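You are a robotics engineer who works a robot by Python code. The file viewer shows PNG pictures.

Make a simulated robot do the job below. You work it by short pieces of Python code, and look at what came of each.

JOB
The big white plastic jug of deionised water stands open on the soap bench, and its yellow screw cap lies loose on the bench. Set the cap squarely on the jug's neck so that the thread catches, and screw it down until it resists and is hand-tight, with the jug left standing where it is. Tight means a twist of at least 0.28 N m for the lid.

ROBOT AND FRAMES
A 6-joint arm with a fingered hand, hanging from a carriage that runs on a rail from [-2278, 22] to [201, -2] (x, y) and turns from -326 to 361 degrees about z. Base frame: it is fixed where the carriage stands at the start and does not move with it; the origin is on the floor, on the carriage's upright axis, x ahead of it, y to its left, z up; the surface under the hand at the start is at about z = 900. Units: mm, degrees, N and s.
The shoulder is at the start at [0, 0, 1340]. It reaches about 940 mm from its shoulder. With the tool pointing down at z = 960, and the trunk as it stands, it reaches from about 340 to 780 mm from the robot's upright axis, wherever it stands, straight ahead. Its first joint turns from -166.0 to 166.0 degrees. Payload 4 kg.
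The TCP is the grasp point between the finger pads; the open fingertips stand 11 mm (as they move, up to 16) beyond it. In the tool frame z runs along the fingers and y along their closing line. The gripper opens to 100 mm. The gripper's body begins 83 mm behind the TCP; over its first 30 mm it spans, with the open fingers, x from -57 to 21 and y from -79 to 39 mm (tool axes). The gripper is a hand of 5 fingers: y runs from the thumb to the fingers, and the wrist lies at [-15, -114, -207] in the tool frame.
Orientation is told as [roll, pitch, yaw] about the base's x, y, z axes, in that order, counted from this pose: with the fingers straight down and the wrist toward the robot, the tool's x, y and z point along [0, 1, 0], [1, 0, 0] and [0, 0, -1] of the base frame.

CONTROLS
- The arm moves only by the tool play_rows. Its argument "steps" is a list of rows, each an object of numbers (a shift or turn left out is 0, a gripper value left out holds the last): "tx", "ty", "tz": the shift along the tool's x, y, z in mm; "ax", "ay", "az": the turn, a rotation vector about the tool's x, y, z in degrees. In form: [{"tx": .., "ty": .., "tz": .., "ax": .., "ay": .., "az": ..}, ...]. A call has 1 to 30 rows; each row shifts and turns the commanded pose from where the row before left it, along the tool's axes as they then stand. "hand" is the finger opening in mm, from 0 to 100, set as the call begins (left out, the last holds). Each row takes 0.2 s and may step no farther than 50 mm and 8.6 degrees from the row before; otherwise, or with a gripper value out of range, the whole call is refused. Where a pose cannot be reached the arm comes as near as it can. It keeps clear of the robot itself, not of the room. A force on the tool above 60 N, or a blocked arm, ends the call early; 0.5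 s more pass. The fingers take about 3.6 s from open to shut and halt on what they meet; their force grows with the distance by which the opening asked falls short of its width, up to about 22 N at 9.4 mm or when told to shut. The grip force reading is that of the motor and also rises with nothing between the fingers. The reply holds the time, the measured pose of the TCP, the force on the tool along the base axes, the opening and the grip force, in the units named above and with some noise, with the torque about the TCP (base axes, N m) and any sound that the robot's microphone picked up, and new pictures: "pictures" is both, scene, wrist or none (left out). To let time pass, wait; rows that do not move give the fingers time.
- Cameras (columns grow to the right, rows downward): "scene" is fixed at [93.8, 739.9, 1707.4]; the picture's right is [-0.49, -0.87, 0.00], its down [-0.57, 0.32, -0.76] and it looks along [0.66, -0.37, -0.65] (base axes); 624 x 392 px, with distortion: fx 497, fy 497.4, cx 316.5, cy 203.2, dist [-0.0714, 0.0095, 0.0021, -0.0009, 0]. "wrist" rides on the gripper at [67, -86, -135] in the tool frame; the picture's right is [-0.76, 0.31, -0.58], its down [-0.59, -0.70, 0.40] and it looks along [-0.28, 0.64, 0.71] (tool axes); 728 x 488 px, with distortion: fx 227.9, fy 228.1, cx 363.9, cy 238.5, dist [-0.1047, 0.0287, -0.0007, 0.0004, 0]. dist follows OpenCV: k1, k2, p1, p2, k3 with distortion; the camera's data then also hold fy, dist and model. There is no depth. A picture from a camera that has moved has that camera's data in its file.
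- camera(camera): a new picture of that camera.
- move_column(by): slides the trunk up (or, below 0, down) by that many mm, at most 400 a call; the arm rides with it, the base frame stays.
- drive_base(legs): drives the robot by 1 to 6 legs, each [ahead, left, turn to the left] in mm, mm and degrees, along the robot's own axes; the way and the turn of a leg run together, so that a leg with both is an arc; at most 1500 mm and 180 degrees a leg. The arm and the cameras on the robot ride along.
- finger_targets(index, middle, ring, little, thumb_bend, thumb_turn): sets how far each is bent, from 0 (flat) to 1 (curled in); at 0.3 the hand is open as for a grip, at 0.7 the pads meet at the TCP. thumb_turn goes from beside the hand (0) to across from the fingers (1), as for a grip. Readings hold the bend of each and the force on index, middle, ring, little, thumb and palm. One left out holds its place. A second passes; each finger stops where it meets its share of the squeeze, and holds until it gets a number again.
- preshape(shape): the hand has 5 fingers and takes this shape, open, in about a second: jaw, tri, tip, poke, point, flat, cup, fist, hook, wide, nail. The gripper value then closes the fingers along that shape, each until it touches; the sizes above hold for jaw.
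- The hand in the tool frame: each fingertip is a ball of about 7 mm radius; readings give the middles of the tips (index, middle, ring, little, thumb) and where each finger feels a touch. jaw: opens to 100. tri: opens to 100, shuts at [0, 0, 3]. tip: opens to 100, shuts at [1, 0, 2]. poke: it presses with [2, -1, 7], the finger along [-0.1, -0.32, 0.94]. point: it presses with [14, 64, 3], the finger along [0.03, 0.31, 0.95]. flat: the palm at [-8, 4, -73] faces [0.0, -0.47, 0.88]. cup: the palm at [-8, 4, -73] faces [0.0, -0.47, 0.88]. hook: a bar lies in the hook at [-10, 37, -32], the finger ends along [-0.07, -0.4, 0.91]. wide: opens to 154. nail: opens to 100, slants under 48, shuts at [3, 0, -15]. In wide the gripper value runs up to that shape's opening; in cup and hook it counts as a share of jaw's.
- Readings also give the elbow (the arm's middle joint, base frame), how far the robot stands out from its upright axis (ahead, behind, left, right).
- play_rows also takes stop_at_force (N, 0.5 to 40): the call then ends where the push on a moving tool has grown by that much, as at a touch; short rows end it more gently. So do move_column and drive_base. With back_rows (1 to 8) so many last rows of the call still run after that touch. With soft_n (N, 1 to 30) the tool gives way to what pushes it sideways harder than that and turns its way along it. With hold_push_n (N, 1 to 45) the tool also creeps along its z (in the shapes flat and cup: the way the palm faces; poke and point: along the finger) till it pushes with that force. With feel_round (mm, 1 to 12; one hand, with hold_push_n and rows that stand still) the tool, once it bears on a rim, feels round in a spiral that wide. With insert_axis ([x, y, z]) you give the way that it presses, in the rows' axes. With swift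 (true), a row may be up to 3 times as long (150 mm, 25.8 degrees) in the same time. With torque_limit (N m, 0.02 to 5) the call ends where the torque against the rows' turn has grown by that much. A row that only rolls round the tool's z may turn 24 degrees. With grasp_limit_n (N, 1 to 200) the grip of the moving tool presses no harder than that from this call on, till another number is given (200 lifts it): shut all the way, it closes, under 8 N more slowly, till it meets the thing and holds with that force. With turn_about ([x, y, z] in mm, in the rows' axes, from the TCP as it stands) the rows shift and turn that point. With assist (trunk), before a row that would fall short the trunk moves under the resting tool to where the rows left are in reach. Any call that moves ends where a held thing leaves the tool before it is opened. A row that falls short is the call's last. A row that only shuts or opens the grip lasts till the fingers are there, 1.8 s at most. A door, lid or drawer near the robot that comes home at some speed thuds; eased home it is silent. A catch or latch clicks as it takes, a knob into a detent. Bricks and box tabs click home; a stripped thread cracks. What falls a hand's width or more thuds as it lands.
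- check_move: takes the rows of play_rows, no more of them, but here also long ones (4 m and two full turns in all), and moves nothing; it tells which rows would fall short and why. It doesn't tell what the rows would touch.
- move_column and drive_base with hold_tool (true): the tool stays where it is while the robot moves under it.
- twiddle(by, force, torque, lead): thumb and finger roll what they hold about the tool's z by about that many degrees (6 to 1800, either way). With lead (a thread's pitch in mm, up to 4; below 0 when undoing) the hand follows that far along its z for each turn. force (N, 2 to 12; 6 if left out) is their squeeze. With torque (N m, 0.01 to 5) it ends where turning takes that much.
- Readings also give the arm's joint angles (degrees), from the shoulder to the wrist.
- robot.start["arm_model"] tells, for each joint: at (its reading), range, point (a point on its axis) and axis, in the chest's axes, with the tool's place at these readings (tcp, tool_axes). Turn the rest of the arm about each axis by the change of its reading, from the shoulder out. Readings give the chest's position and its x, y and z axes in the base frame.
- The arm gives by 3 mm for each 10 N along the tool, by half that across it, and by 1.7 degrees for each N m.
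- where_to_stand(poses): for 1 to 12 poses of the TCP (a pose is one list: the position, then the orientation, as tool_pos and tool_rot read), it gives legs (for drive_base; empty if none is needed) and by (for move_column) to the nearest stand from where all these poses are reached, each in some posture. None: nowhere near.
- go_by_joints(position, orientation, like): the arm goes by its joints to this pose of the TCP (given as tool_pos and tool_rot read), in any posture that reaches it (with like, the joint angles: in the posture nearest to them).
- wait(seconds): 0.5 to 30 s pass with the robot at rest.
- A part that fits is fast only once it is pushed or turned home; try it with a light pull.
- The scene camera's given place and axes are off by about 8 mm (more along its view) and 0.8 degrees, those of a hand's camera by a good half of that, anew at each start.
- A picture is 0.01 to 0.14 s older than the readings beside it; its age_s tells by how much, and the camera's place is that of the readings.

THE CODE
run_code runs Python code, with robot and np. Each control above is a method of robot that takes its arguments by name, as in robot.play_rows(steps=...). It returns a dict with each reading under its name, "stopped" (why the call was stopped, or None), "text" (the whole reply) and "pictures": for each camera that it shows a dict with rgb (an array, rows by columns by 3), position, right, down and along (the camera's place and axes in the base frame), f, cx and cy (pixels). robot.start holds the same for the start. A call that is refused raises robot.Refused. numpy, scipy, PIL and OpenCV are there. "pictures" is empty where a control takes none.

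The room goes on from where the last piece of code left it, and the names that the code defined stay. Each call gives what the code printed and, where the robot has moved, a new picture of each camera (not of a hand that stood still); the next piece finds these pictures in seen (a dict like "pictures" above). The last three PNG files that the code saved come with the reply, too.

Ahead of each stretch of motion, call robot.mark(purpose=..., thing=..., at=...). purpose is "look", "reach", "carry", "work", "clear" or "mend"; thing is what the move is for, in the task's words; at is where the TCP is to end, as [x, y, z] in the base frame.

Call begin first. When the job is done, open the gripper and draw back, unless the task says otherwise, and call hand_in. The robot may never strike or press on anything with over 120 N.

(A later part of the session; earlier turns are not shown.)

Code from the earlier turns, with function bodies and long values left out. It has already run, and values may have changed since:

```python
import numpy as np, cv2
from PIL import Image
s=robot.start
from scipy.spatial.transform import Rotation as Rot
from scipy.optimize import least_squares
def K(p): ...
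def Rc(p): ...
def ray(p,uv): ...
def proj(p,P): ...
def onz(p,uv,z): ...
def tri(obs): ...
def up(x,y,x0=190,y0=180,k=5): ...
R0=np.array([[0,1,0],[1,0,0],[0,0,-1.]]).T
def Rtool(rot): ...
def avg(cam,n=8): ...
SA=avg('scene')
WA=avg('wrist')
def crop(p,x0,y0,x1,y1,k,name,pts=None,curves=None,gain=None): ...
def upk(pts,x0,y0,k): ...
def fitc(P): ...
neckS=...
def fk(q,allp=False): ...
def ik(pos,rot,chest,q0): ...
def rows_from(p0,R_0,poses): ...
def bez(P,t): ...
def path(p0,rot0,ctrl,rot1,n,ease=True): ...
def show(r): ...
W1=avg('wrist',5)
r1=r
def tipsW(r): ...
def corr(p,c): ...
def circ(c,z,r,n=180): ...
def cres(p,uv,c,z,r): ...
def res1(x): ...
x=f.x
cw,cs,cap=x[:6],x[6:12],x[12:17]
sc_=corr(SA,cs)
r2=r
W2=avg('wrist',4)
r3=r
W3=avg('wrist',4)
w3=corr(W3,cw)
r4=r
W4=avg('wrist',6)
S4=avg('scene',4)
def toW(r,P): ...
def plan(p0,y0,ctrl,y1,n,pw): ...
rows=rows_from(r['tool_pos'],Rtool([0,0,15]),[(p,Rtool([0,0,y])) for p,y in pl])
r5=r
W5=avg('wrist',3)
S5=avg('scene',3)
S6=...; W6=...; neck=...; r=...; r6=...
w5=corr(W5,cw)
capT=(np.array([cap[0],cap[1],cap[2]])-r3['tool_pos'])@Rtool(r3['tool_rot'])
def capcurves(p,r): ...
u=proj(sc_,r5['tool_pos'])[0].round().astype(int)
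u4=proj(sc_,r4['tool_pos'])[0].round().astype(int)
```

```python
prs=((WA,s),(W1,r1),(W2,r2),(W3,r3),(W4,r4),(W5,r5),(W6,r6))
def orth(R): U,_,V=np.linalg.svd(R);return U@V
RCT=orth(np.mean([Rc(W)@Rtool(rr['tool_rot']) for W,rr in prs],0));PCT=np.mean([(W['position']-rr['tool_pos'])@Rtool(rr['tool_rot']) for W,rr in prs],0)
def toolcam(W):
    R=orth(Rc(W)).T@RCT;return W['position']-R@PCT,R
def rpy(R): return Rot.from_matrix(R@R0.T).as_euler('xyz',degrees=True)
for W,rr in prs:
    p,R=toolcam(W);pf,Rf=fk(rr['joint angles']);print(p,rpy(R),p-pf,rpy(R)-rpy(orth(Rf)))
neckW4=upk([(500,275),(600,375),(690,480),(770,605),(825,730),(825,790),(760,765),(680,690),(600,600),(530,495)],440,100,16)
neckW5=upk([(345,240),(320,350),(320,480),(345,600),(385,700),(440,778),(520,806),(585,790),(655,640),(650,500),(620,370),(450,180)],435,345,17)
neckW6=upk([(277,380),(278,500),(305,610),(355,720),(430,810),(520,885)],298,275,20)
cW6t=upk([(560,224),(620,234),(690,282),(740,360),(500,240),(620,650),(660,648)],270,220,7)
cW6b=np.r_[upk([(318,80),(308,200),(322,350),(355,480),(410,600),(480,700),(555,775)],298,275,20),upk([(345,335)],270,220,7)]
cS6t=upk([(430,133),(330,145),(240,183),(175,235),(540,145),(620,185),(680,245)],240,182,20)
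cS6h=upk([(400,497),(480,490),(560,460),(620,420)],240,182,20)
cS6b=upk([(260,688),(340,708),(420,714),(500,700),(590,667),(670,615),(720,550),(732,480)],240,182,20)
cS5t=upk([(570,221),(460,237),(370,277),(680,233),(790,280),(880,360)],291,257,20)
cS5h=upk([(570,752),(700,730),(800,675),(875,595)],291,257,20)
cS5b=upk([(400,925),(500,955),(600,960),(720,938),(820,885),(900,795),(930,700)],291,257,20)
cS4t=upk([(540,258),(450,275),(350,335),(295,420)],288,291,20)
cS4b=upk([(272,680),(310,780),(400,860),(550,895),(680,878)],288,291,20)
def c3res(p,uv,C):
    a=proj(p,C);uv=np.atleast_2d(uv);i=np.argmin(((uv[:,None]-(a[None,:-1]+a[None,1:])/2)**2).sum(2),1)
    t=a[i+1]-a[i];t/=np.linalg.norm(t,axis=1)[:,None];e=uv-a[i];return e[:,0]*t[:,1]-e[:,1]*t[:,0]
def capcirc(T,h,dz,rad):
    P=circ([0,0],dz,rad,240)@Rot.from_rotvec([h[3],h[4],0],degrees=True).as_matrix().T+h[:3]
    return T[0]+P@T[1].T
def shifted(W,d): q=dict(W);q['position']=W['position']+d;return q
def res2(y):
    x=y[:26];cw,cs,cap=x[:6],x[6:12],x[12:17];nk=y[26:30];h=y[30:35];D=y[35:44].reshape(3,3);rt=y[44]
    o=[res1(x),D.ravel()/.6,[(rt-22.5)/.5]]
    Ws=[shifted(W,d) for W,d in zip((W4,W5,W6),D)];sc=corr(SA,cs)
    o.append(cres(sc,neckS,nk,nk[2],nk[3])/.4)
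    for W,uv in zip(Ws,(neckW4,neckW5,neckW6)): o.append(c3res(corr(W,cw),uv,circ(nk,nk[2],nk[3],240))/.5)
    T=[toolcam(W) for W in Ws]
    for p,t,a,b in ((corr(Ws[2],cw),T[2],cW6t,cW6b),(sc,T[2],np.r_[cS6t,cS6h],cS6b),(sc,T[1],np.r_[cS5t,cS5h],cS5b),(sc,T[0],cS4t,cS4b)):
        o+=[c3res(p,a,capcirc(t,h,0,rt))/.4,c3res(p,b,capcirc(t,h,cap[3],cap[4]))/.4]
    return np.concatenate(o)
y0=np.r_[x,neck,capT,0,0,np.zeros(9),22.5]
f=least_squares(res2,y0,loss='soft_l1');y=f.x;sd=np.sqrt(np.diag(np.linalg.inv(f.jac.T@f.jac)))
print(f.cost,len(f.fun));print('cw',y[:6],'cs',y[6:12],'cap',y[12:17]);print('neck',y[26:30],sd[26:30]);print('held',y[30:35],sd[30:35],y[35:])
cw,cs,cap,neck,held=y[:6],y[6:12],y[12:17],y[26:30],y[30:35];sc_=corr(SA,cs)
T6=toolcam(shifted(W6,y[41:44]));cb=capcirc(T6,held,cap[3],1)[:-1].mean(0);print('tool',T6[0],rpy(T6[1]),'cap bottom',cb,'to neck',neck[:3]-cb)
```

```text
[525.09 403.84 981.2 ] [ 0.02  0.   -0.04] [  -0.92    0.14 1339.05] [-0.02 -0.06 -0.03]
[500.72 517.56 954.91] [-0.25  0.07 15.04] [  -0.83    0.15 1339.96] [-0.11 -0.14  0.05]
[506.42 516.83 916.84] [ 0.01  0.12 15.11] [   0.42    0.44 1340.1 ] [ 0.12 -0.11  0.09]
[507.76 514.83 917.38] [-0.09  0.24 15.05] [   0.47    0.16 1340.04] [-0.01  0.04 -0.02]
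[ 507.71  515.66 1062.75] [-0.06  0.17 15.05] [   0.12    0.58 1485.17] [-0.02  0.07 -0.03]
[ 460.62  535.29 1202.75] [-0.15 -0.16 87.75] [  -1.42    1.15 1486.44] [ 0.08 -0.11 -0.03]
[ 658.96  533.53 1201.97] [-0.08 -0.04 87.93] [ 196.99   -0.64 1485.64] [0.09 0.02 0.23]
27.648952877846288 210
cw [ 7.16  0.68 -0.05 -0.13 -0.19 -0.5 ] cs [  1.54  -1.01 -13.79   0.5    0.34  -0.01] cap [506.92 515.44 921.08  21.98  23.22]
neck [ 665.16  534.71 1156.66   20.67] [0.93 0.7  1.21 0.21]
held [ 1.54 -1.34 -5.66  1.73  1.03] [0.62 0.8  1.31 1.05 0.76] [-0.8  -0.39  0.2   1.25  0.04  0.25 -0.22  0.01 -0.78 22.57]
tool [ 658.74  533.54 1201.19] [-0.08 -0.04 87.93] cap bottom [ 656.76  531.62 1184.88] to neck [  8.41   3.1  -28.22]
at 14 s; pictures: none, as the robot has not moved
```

```python
robot.mark(purpose='carry',thing='yellow screw cap',at=[666.5,536.5,1165])
p0=T6[0]
rows=path(p0,[0,0,88],[p0+[7.8,3,-8],p0+[7.8,3,-24]],[0,0,92],4)
r=show(robot.play_rows(steps=rows));r7=r
W7=avg('wrist',6);S7=avg('scene',6);w7=corr(W7,cw);T7=toolcam(W7);print(T7[0],rpy(T7[1]))
def ov(p,T): return [proj(p,capcirc(T,held,0,22.6)),proj(p,capcirc(T,held,cap[3],cap[4])),proj(p,circ(neck,neck[2],neck[3]))]
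print('cap bottom',capcirc(T7,held,cap[3],1)[:-1].mean(0),neck)
crop(S7,235,187,290,243,18,'a.png',curves=ov(sc_,T7))
crop(S7,235,187,290,243,18,'b.png',gain=(40,200))
crop(W7,285,235,395,345,9,'c.png',gain=(40,220))
```

```text
time_s: 14.9
tool_pos: [667.3, 537.0, 1176.8]
tool_rot: [-0.3, -0.4, 91.9]
force: [0.1, 1.0, 0.4]
moment: [0.03, -0.01, -0.01]
opening: 35.5
grasp_force: 22.3
shape: tri
bend: [0.56, 0.57, 1.0, 1.0, 0.55, 0.99]
finger forces: [11.8, 10.7, 0.0, 0.1, 21.3, 0.0]
fingertips: [[7.8, 25.3, 3.7], [-9.8, 23.5, 3.9], [-23.6, -19.5, -54.9], [-31.9, -16.9, -62.3], [2.1, -30.3, 2.4]]
touch: [[7.5, 20.4, 4.1], [-6.7, 20.0, 4.7], -, -, [1.8, -25.4, 2.6]]
joint angles: [-34.5, 67.9, 0.0, 30.3, -67.0, -56.5, 12.0]
elbow: [494.3, 202.5, 1379.7]
joints allow a turn about the tool's z of: [40.0, 0.0]
trunk travel left (down, up): [-599.0, 1.0]
robot x, y, heading: [198.1, -3.8, 0.3]
stands out: [552.0, 98.0, 595.0, 98.0]
chest position: [198.4, -2.4, 1485.8]
chest axes: [[1.0, 0.0011, 0.0], [-0.0011, 1.0, 0.0], [0.0, 0.0, 1.0]]
wrist [array([ 601.8,  447.2, 1310.6]), array([ 601.8,  447.2, 1310.6]), array([ 601.8,  447.2, 1310.6])]
scene [array([  93.8,  739.9, 1707.4]), array([  93.8,  739.9, 1707.4]), array([  93.8,  739.9, 1707.4])]
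[ 666.87  535.12 1177.64] [-0.22 -0.3  91.72]
cap bottom [ 665.05  533.15 1161.31] [ 665.16  534.71 1156.66   20.67]
at 15 s; pictures: scene, wrist, a.png, b.png, c.png
```

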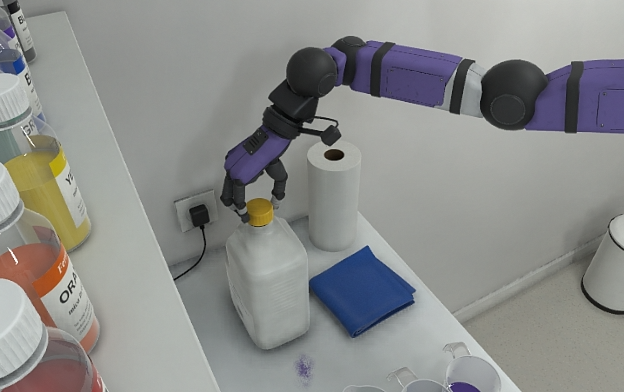

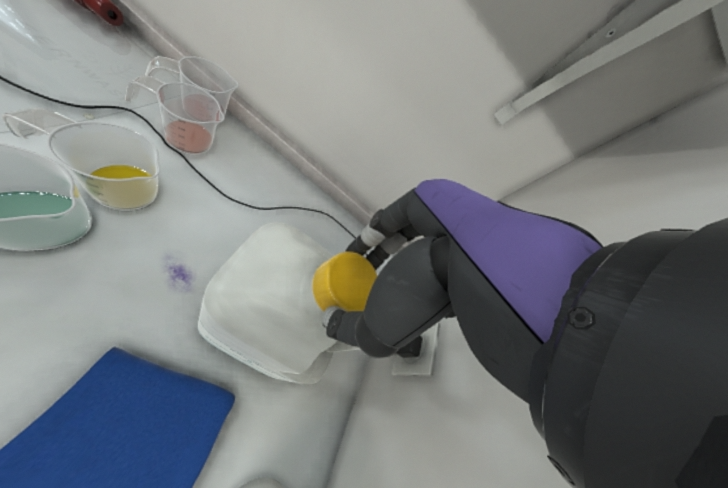

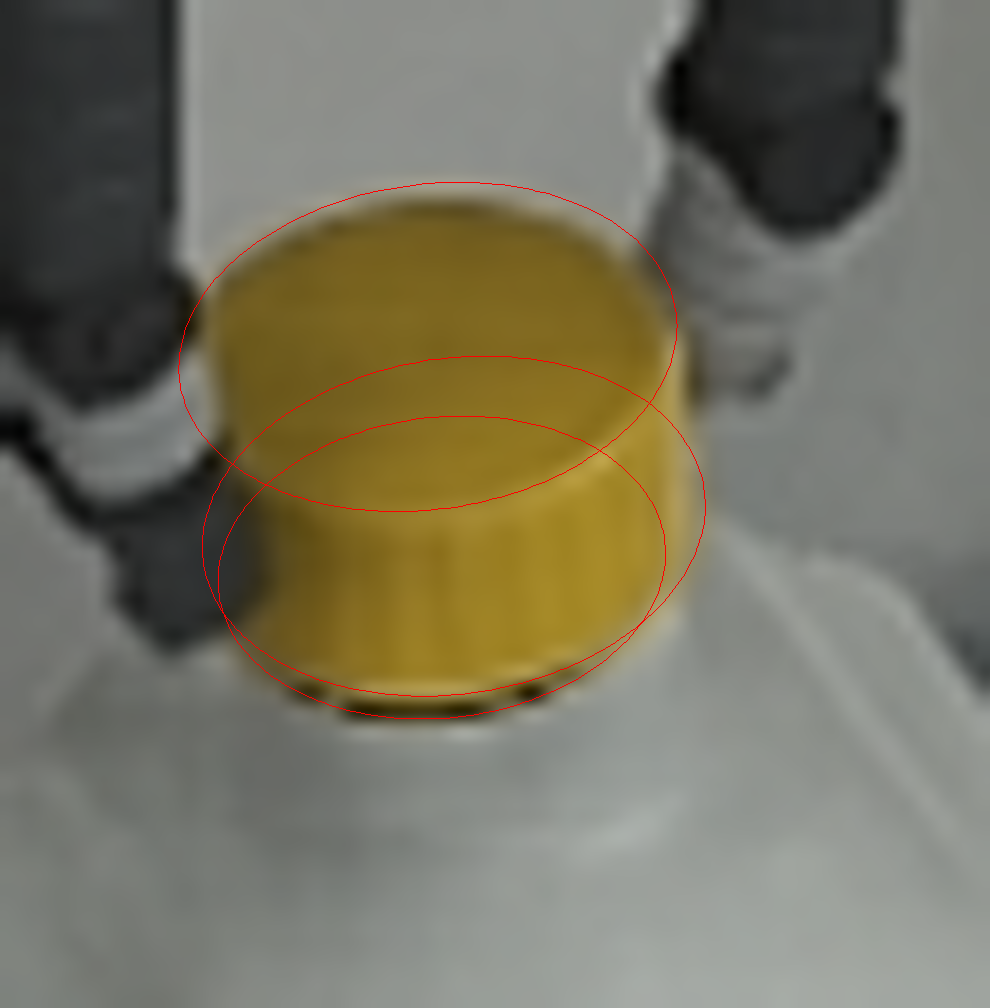

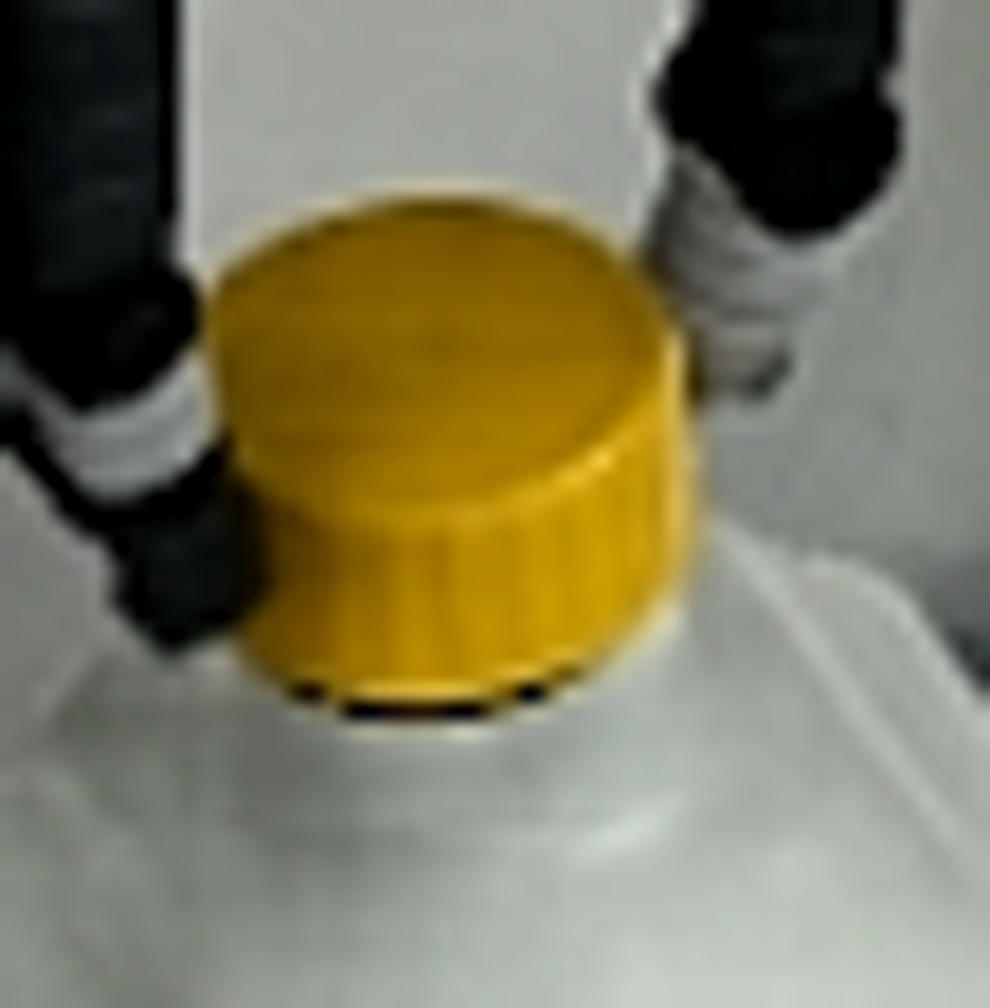

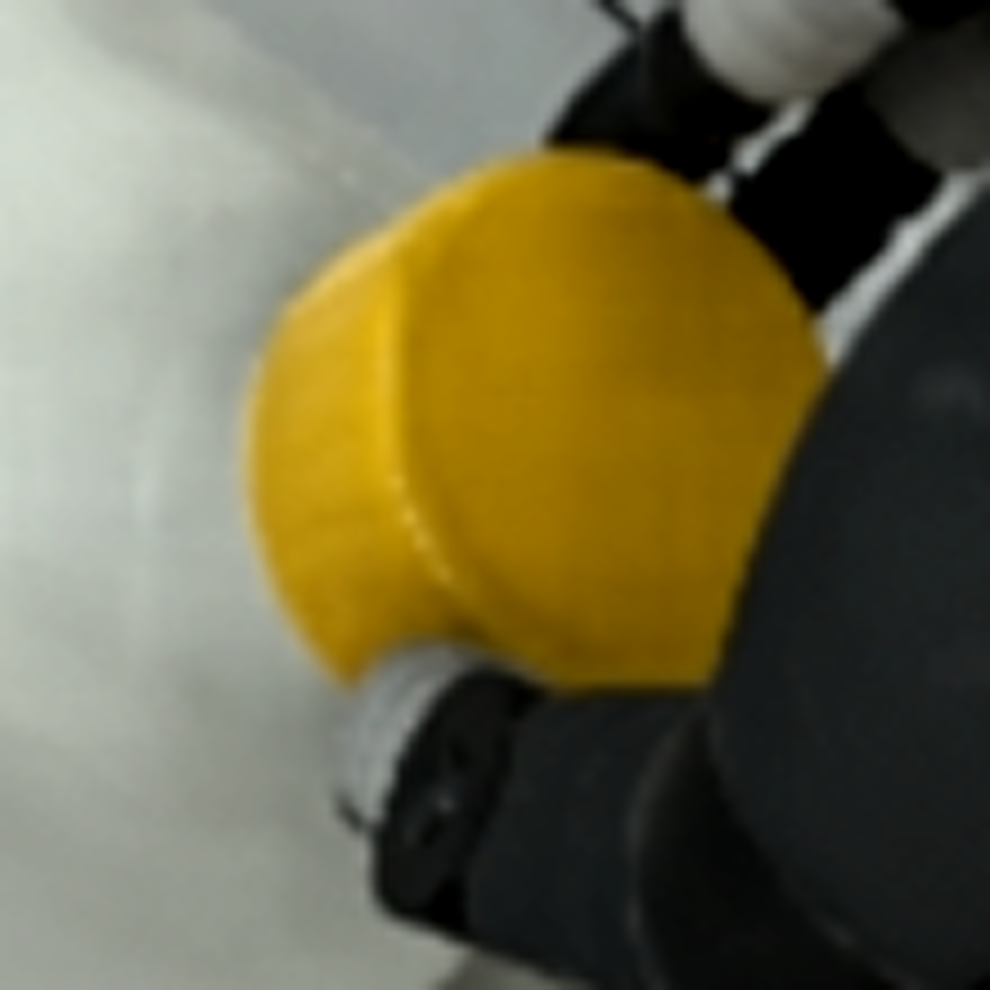

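```python
rows=[{'ty':0.5,'tx':-0.2,'tz':2}]+[{'tz':2}]*11
r=show(robot.play_rows(steps=rows,stop_at_force=4));r8=r
W8=avg('wrist',4);S8=avg('scene',4);w8=corr(W8,cw);T8=toolcam(W8);print(T8[0],rpy(T8[1]))
print('cap bottom',capcirc(T8,held,cap[3],1)[:-1].mean(0),neck)
crop(S8,235,187,290,243,18,'a.png',curves=ov(sc_,T8))
crop(W8,285,235,395,345,9,'c.png',gain=(40,220),curves=ov(w8,T8))
```

```text
time_s: 16.8
tool_pos: [667.6, 536.3, 1169.5]
tool_rot: [-0.3, -0.1, 91.7]
force: [-0.8, -1.0, 1.3]
moment: [-0.09, -0.01, -0.06]
opening: 35.5
grasp_force: 22.5
shape: tri
bend: [0.56, 0.57, 1.0, 1.0, 0.55, 1.0]
finger forces: [11.2, 11.6, 0.0, 0.0, 22.3, 0.0]
fingertips: [[8.0, 23.6, 4.3], [-9.8, 23.5, 3.9], [-23.6, -19.5, -54.9], [-31.9, -16.9, -62.3], [-0.6, -30.0, 2.9]]
touch: [[7.3, 19.4, 3.4], [-6.8, 19.1, 4.1], -, -, [0.5, -27.0, 3.1]]
joint angles: [-34.7, 67.2, 0.0, 30.2, -65.7, -56.4, 10.7]
elbow: [492.3, 202.1, 1377.3]
joints allow a turn about the tool's z of: [30.0, 0.0]
trunk travel left (down, up): [-599.0, 1.0]
robot x, y, heading: [198.1, -3.8, 0.3]
stands out: [549.0, 99.0, 596.0, 99.0]
chest position: [198.4, -2.4, 1485.8]
chest axes: [[1.0, 0.0011, 0.0], [-0.0011, 1.0, -0.0001], [0.0, 0.0001, 1.0]]
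stopped in row 7: the force on the tool changed by as much as was asked; the commanded pose now lies on the row's line, as far along as the tool got
wrist [array([ 602.2,  448.7, 1302.1]), array([ 602.2,  448.7, 1302.1]), array([ 602.2,  448.7, 1302.1])]
scene [array([  93.8,  739.9, 1707.4]), array([  93.8,  739.9, 1707.4]), array([  93.8,  739.9, 1707.4])]
[ 667.34  536.52 1169.11] [-0.25 -0.26 91.71]
cap bottom [ 665.54  534.53 1152.78] [ 665.16  534.71 1156.66   20.67]
at 17 s; pictures: scene, wrist, a.png, c.png
```

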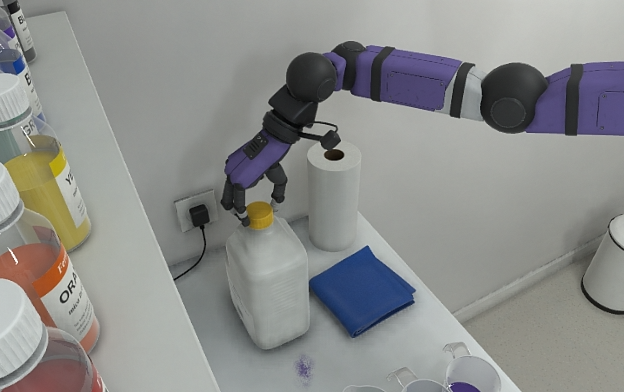

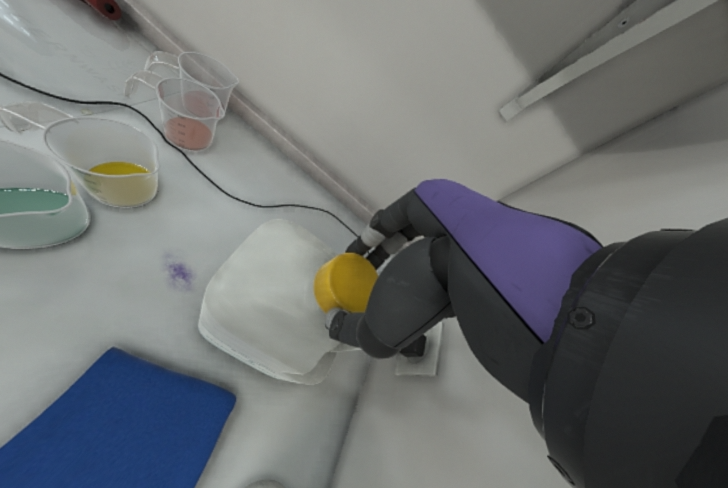

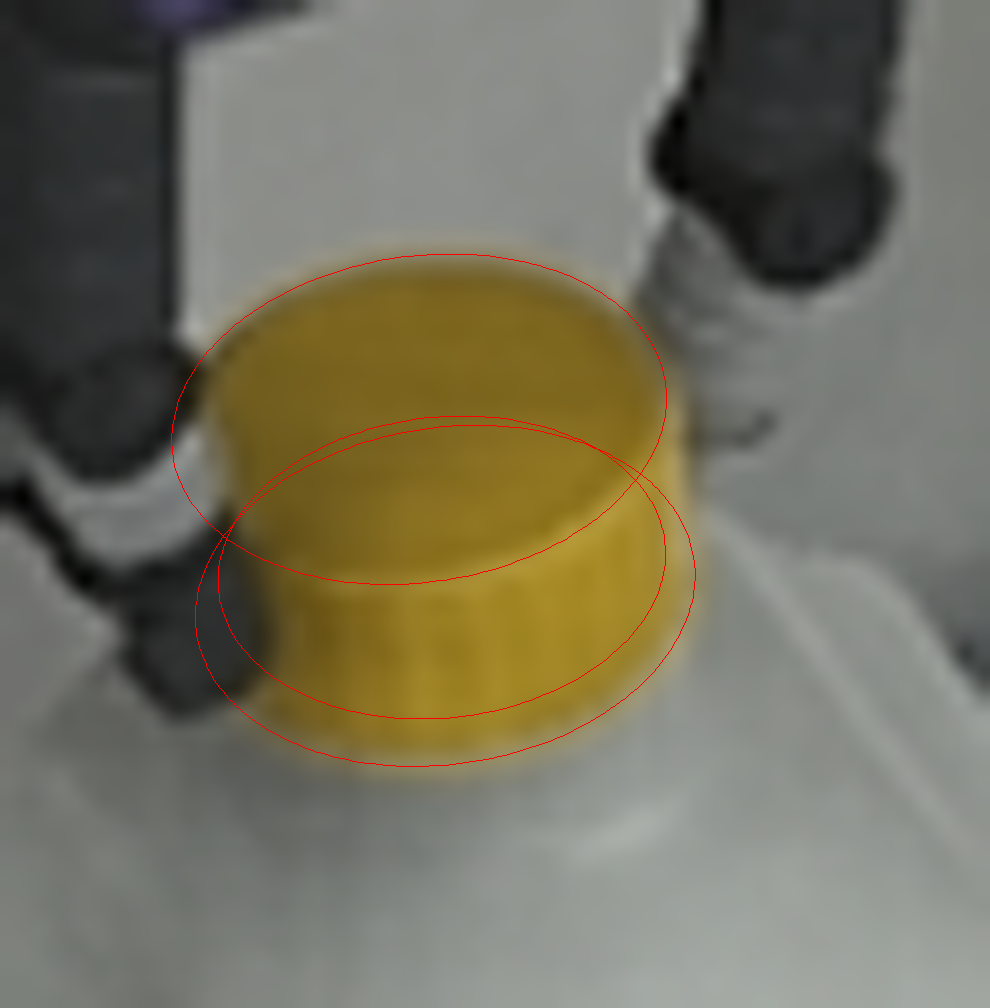

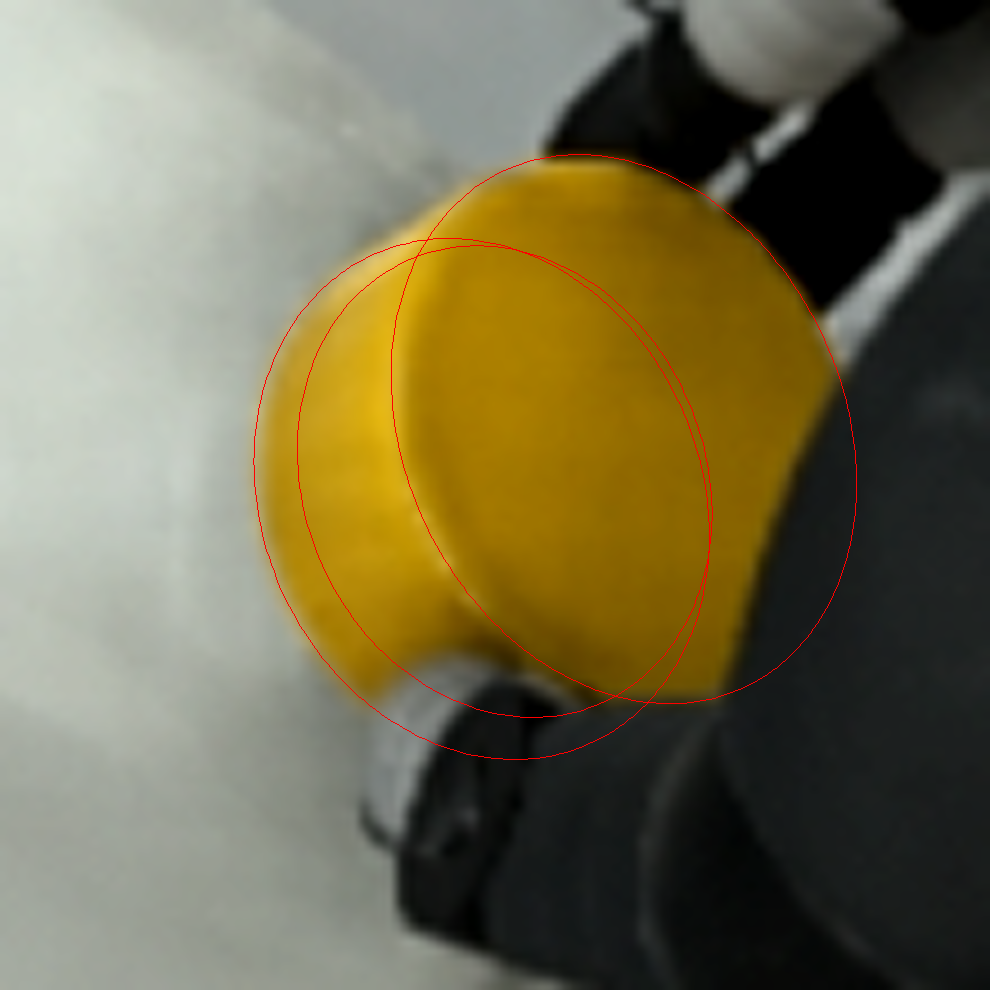

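```python
robot.mark(purpose='work',thing='yellow screw cap',at=[666.5,536.3,1163])
r=show(robot.play_rows(steps=[{}]*6,hold_push_n=6));r9=r
def look(n=4,tag=''):
    W=avg('wrist',n);S=avg('scene',n);w=corr(W,cw);T=toolcam(W);print('tool',T[0],rpy(T[1]),'cap bottom',capcirc(T,held,cap[3],1)[:-1].mean(0))
    crop(S,235,187,290,243,18,'a.png',curves=ov(sc_,T))
    crop(W,285,235,395,345,9,'c.png',gain=(40,220),curves=ov(w,T))
    return W,S,T
W9,S9,T9=look()
```

```text
time_s: 18.1
tool_pos: [667.7, 536.4, 1169.1]
tool_rot: [-0.3, -0.1, 91.7]
force: [-3.3, -2.8, 5.0]
mean force: [-2.36, -2.51, 5.17]
moment: [-0.08, 0.03, -0.05]
opening: 35.8
grasp_force: 22.3
shape: tri
bend: [0.56, 0.57, 1.0, 1.0, 0.55, 1.0]
finger forces: [11.1, 10.6, 0.1, 0.1, 23.5, 0.0]
fingertips: [[8.0, 23.6, 4.3], [-9.8, 23.5, 3.9], [-23.6, -19.5, -54.9], [-31.9, -16.9, -62.3], [-0.6, -30.0, 2.9]]
touch: [[8.1, 20.0, 3.4], [-7.8, 20.3, 4.0], -, -, [0.0, -25.7, 2.9]]
joint angles: [-34.7, 67.1, 0.0, 30.3, -65.6, -56.3, 10.6]
elbow: [490.9, 200.6, 1377.2]
joints allow a turn about the tool's z of: [30.0, 0.0]
trunk travel left (down, up): [-599.0, 1.0]
robot x, y, heading: [198.1, -3.8, 0.3]
stands out: [549.0, 99.0, 596.0, 99.0]
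chest position: [198.5, -2.4, 1485.8]
chest axes: [[1.0, 0.0011, 0.0001], [-0.0011, 1.0, 0.0001], [-0.0001, -0.0001, 1.0]]
wrist [array([ 602.3,  448.7, 1301.6]), array([ 602.3,  448.7, 1301.6]), array([ 602.3,  448.7, 1301.6])]
scene [array([  93.8,  739.9, 1707.4]), array([  93.8,  739.9, 1707.4]), array([  93.8,  739.9, 1707.4])]
tool [ 667.56  536.66 1168.76] [-0.33 -0.3  91.75] cap bottom [ 665.77  534.69 1152.43]
at 18 s; pictures: scene, wrist, a.png, c.png
```

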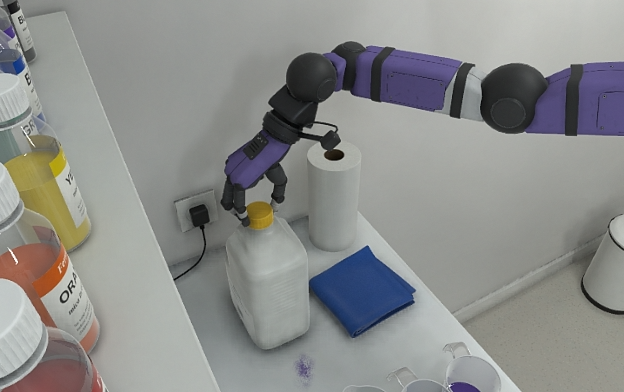

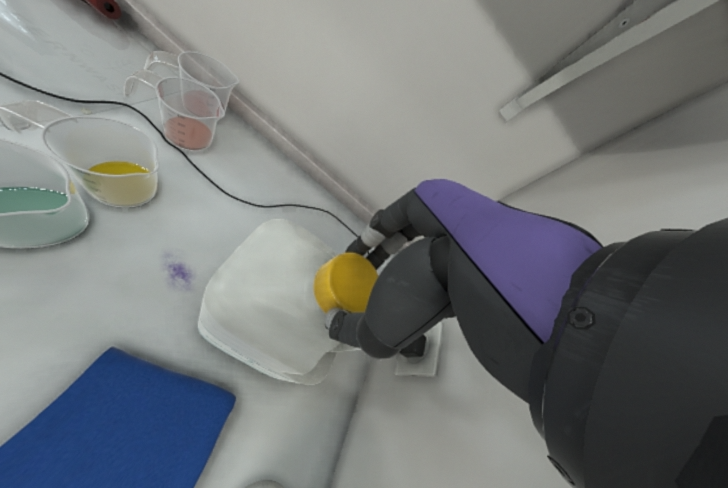

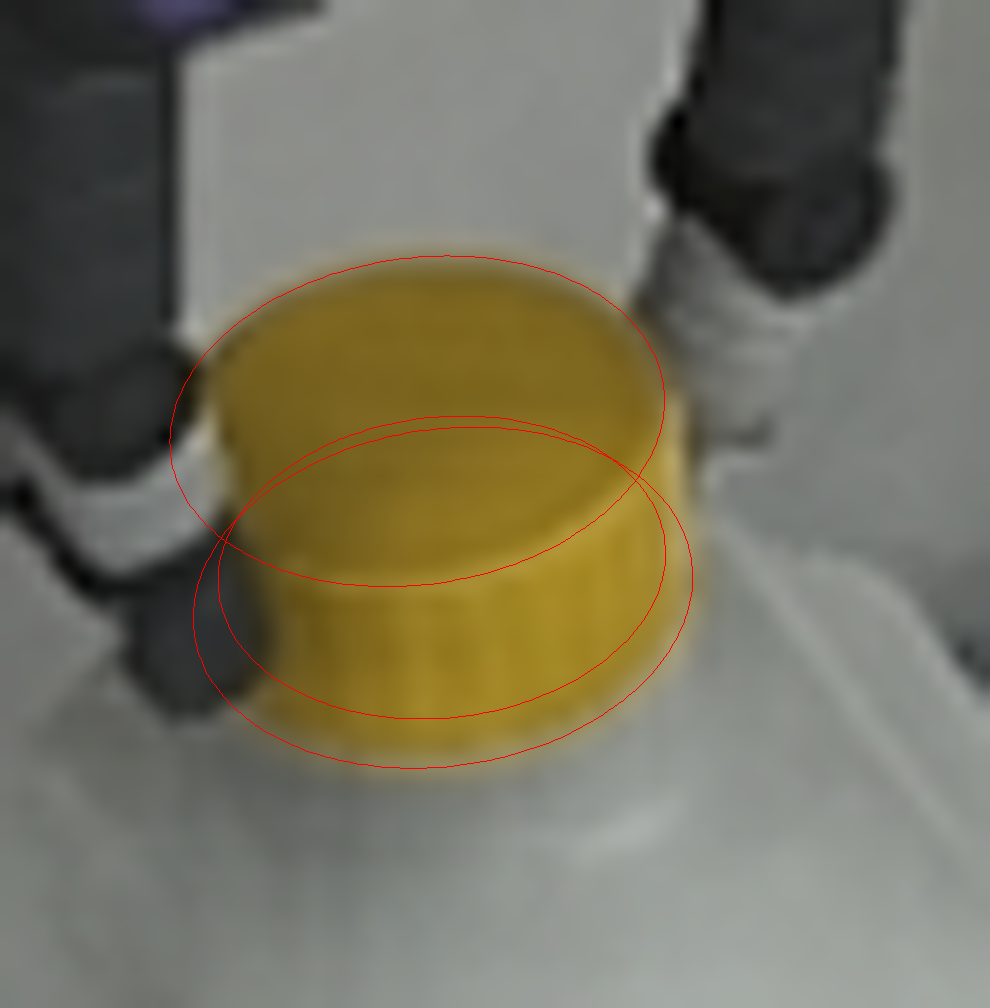

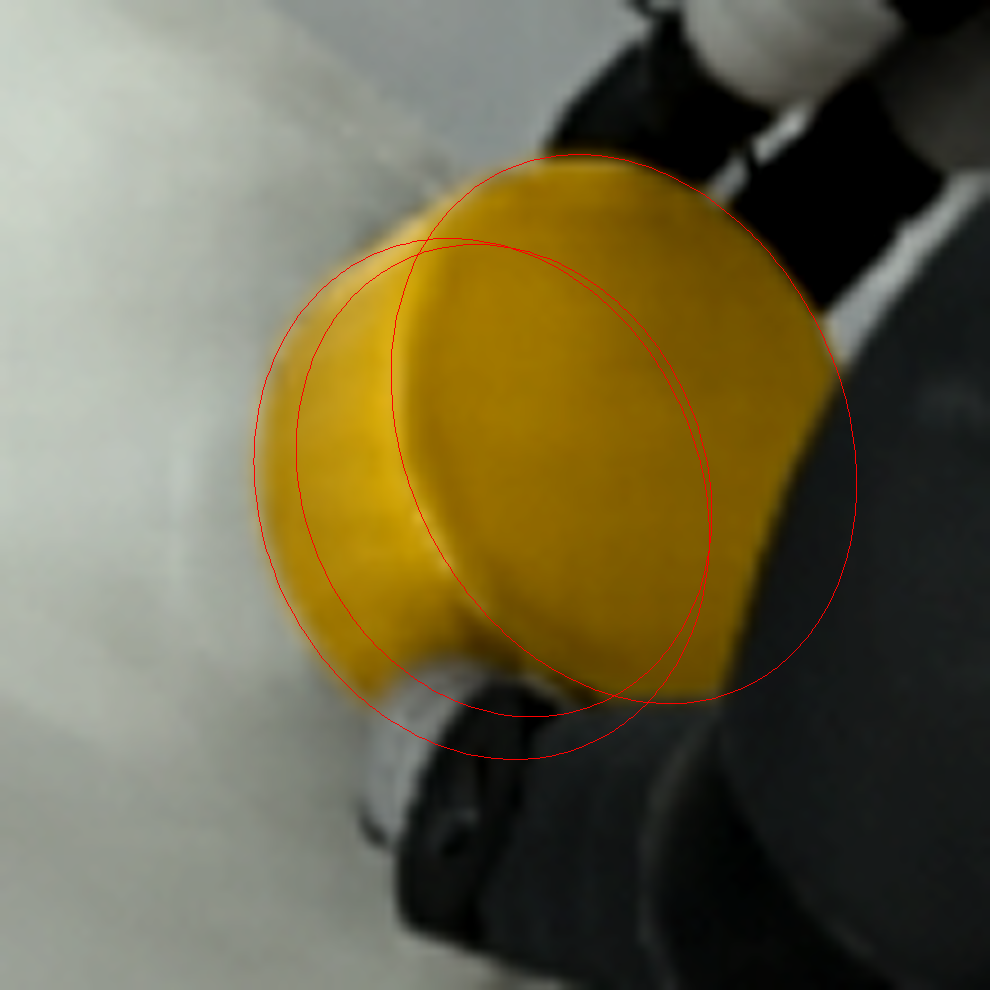

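```python
CH=np.array([198.0,-1.5,1485.8])
def yaws(pos,ya,yb,q,jmax=9,ymax=8):
    ys=np.linspace(ya,yb,int(abs(yb-ya)*2)+1);Q=[]
    for yv in ys:
        q,e=ik(pos,[0,0,yv],CH,q);Q.append(q)
        if e>.5: print('ik',yv,e)
    Q=np.array(Q);d=np.maximum(np.abs(np.diff(Q,axis=0)).max(1)/jmax,np.abs(np.diff(ys))/ymax);c=np.r_[0,np.cumsum(d)]
    n=int(np.ceil(c[-1]));return np.interp(np.linspace(0,c[-1],n+1),c,ys),Q
ys,Q=yaws(T9[0],91.8,-3,np.array(r['joint angles']))
print(ys,len(ys));print(Q[::10].round(0))
rows=[{'az':float(-d)} for d in np.diff(ys)]
print(robot.check_move(steps=rows)['text'])
```

```text
[91.8  86.16 78.81 70.83 62.88 57.14 53.62 51.34 49.76 48.58 47.58 46.57 45.4  43.85 41.68 38.5  33.69 26.37 18.39 10.41  2.83 -3.  ] 22
[[-35.  68.   0.  29. -65. -56.  10.]
 [-35.  64.   0.  37. -66. -59.  17.]
 [-36.  61.   0.  43. -65. -61.  22.]
 [-36.  59.   0.  49. -63. -64.  27.]
 [-37.  57.   0.  53. -61. -67.  30.]
 [-38.  54.   0.  58. -57. -70.  32.]
 [-39.  52.   0.  62. -51. -73.  32.]
 [-41.  50.   0.  66. -43. -76.  29.]
 [-44.  48.   0.  70. -27. -79.  21.]
 [-49.  46.   0.  72.   9. -81.  -7.]
 [-53.  48.   0.  69.  37. -78. -27.]
 [-56.  50.   0.  65.  50. -75. -34.]
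 [-57.  52.   0.  62.  58. -72. -36.]
 [-58.  54.   0.  59.  63. -69. -36.]
 [-59.  56.   0.  55.  67. -66. -34.]
 [-60.  58.   0.  51.  70. -64. -31.]
 [-61.  60.   0.  47.  73. -61. -27.]
 [-62.  62.   0.  41.  74. -59. -22.]
 [-62.  65.   0.  35.  75. -57. -17.]]
every row is in reach
fingertips at the last pose, as now bent (base frame): [[691.0, 543.0, 1162.0], [690.0, 526.0, 1162.0], [646.0, 514.0, 1221.0], [648.0, 505.0, 1229.0], [637.0, 538.0, 1163.0]]
at 18 s; pictures: scene, wrist
```

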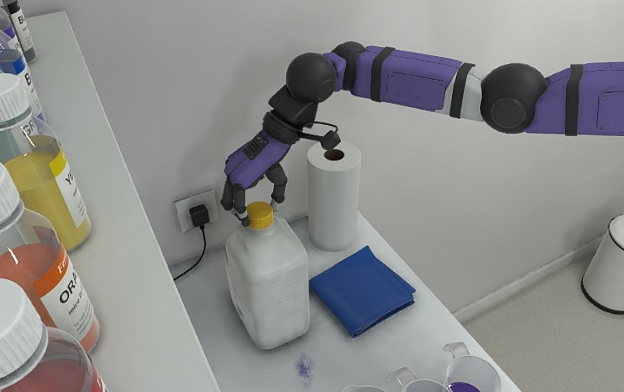

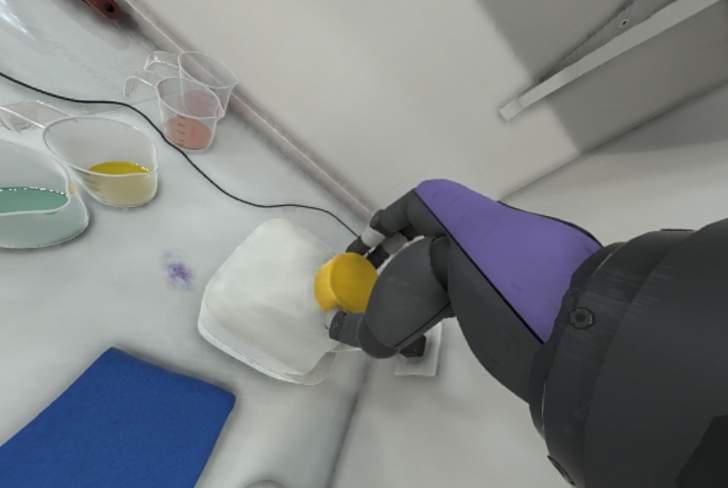

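```python
rows[0].update(tx=0.4,ty=-0.4)
r=show(robot.play_rows(steps=rows,hold_push_n=4,torque_limit=0.22,turn_about=[0.8,-1.7,0]));r10=r
W10,S10,T10=look()
def jugdiff(S,name='b.png'):
    a=SA['rgb'][195:360,210:330].astype(float);b=S['rgb'][195:360,210:330].astype(float)
    b2=b*np.median(a)/np.median(b);d=np.clip(128+(b2-a)*3,0,255)
    Image.fromarray(cv2.resize(np.hstack([b,d]).astype(np.uint8),None,fx=5,fy=5,interpolation=cv2.INTER_CUBIC)).save(name)
jugdiff(S10)
```

```text
time_s: 22.8
tool_pos: [667.4, 532.7, 1167.8]
tool_rot: [0.1, -0.2, -2.8]
force: [0.8, -0.3, 3.1]
moment: [-0.06, 0.02, 0.05]
opening: 35.9
grasp_force: 22.3
shape: tri
bend: [0.56, 0.56, 1.0, 1.0, 0.55, 1.0]
finger forces: [12.6, 11.3, 0.1, 0.0, 21.8, 0.1]
fingertips: [[8.1, 24.9, 4.2], [-9.8, 23.5, 3.9], [-23.6, -19.5, -54.9], [-31.9, -16.9, -62.3], [1.6, -29.6, 1.9]]
touch: [[6.9, 21.3, 3.7], [-7.4, 21.0, 3.9], -, -, [-0.8, -25.0, 1.8]]
joint angles: [-62.8, 67.2, 0.0, 30.2, 75.1, -55.3, -11.7]
elbow: [361.6, 314.4, 1376.5]
joints allow a turn about the tool's z of: [0.0, -40.0]
trunk travel left (down, up): [-599.0, 1.0]
robot x, y, heading: [198.1, -3.8, 0.3]
stands out: [528.0, 95.0, 625.0, 95.0]
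chest position: [198.6, -2.2, 1485.8]
chest axes: [[1.0, 0.0011, 0.0003], [-0.0011, 1.0, 0.0003], [-0.0003, -0.0003, 1.0]]
wrist [array([ 586.3,  604.4, 1302.2]), array([ 586.3,  604.4, 1302.2]), array([ 586.3,  604.4, 1302.2])]
scene [array([  93.8,  739.9, 1707.4]), array([  93.8,  739.9, 1707.4]), array([  93.8,  739.9, 1707.4])]
tool [ 668.52  533.47 1168.59] [ 0.21 -0.21 -2.91] cap bottom [ 666.68  535.56 1152.28]
at 23 s; pictures: scene, wrist, a.png, c.png, b.png
```

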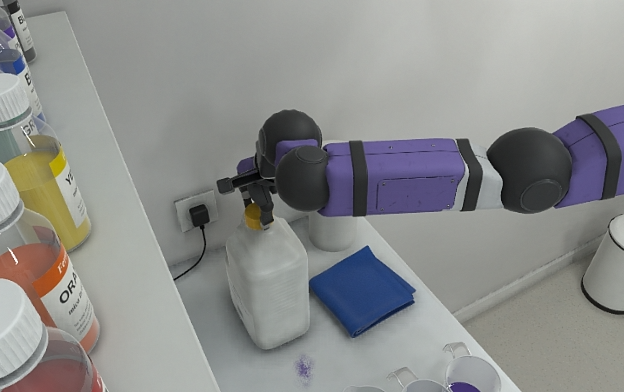

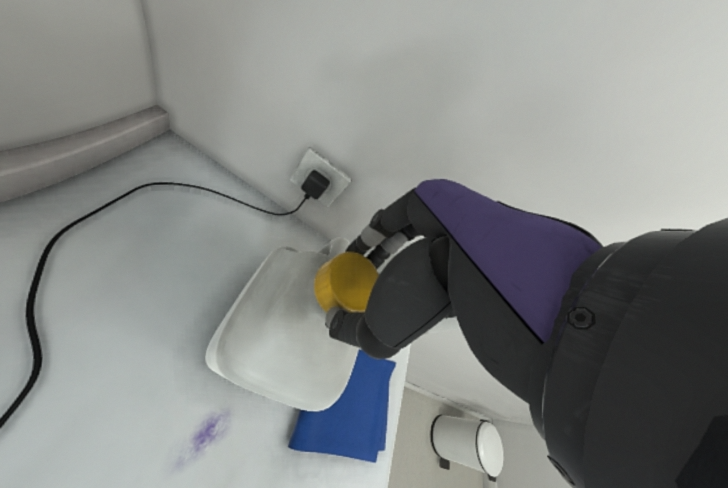

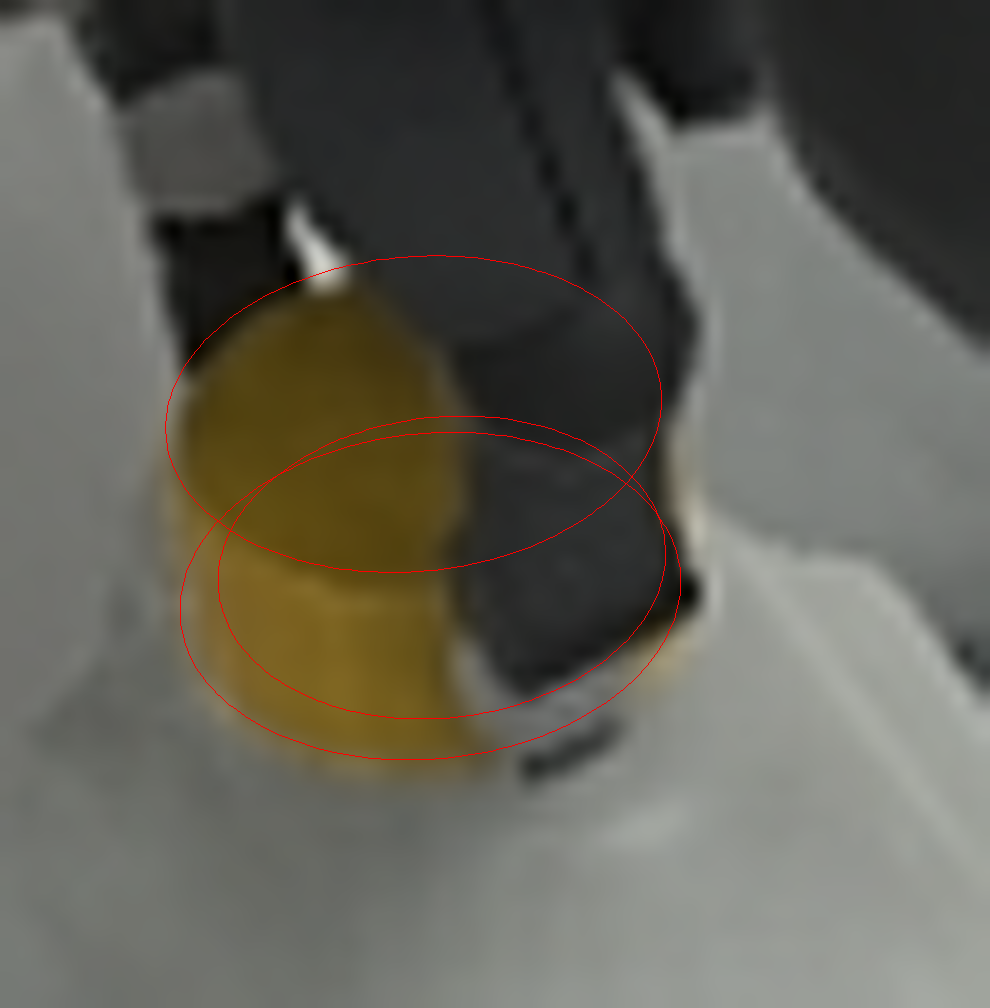

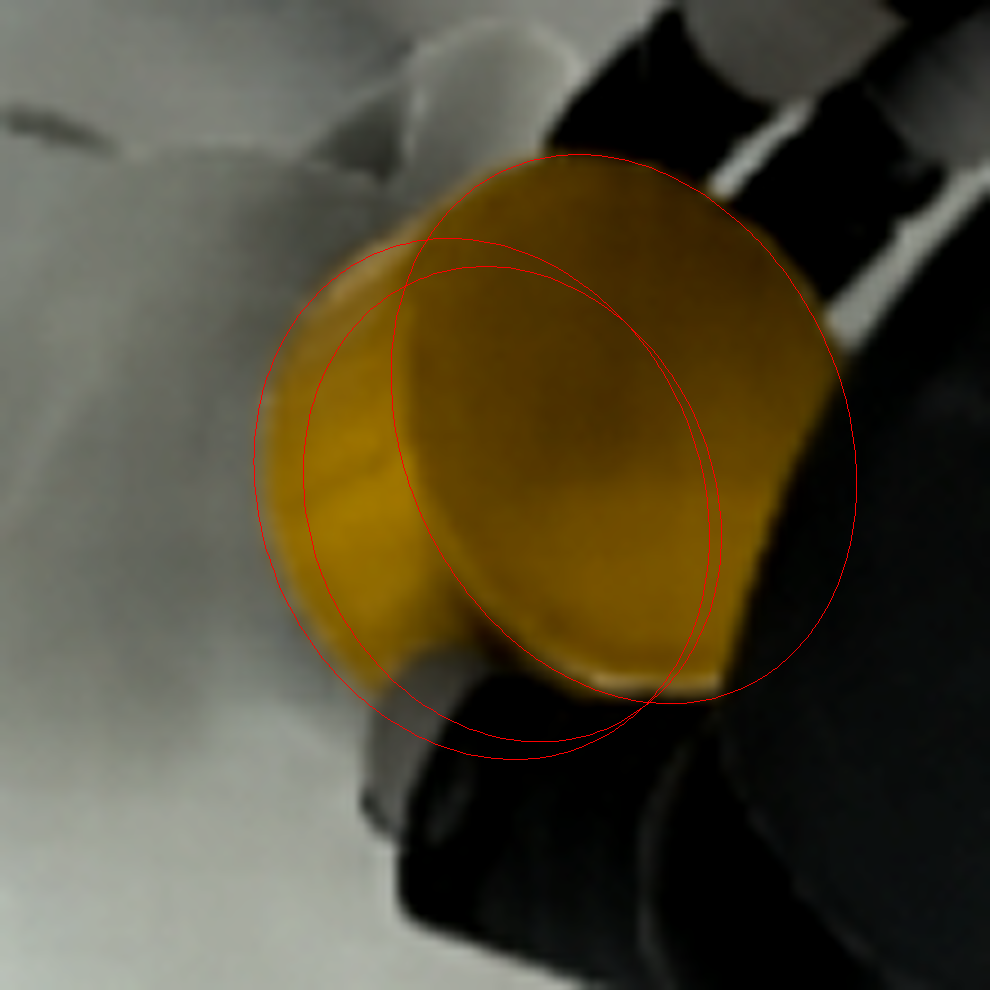

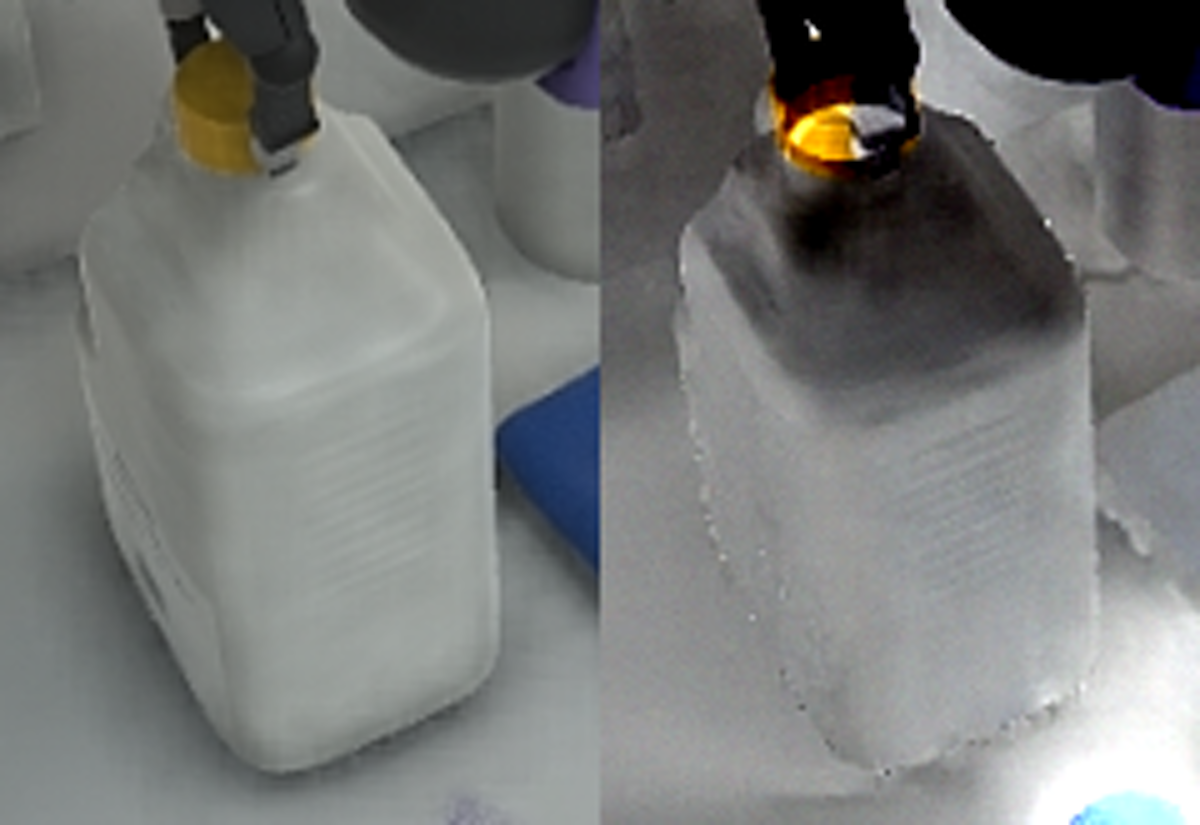

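```python
def fkp(r): return fk(r['joint angles'])[0]+CH
print([fkp(q) for q in (r7,r8,r9,r10)])
print('handle top',tri([(sc_,upk([(320,280)],230,195,18)[0]),(corr(W10,cw),upk([(505,40)],285,235,9)[0])]))
AXT=[0.6,-1.7,0]
def back(r,yb=94,first=None):
    ya=rpy(orth(fk(r['joint angles'])[1]))[2]
    ys,Q=yaws(fkp(r),ya,yb,np.array(r['joint angles']),jmax=15,ymax=14)
    rows=[first or {}]+[{'az':float(-d)} for d in np.diff(ys)]
    return rows
rows=back(r);print([round(x.get('az',0),1) for x in rows])
try:
    r=show(robot.play_rows(steps=rows,hand=56,turn_about=AXT))
except robot.Refused as e:
    print('refused',e)
r11=r
W11,S11,T11=look();print(fkp(r))
```

```text
[array([ 667.94,  535.74, 1177.49]), array([ 667.25,  536.34, 1168.99]), array([ 667.37,  536.66, 1168.59]), array([ 668.28,  533.19, 1167.59])]
handle top (array([ 737.53,  534.71, 1115.27]), [np.float64(4.9906289482072745), np.float64(4.990628948207211)])
[0, -11.1, -13.7, -12.4, -6.5, -3.4, -2.0, -1.6, -1.8, -3.1, -6.3, -12.6, -13.1, -9.0]
time_s: 27.5
tool_pos: [666.5, 537.3, 1165.5]
tool_rot: [-0.1, -0.1, 93.8]
force: [0.5, -0.3, 0.5]
moment: [-0.01, 0.03, -0.01]
opening: 58.2
grasp_force: 0.1
shape: tri
bend: [0.47, 0.47, 0.94, 0.96, 0.46, 1.0]
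finger forces: [0.1, 0.1, 0.1, 0.1, 0.0, 0.0]
fingertips: [[9.2, 35.0, 3.7], [-7.5, 35.3, 3.9], [-24.2, -17.0, -40.7], [-34.4, -16.7, -48.3], [0.0, -37.1, 3.0]]
joint angles: [-34.7, 69.0, 0.0, 25.5, -64.5, -55.1, 6.7]
elbow: [495.0, 204.3, 1386.4]
joints allow a turn about the tool's z of: [40.0, 0.0]
trunk travel left (down, up): [-599.0, 1.0]
robot x, y, heading: [198.1, -3.8, 0.3]
stands out: [549.0, 99.0, 604.0, 99.0]
chest position: [198.5, -2.4, 1485.8]
chest axes: [[1.0, 0.0011, 0.0], [-0.0011, 1.0, 0.0001], [0.0, -0.0001, 1.0]]
wrist [array([ 604.9,  448. , 1300.1]), array([ 604.9,  448. , 1300.1]), array([ 604.9,  448. , 1300.1])]
scene [array([  93.8,  739.9, 1707.4]), array([  93.8,  739.9, 1707.4]), array([  93.8,  739.9, 1707.4])]
tool [ 666.3   537.86 1166.69] [-0.08 -0.12 93.88] cap bottom [ 664.53  535.77 1150.38]
[ 666.03  536.9  1165.74]
at 28 s; pictures: scene, wrist, a.png, c.png
```

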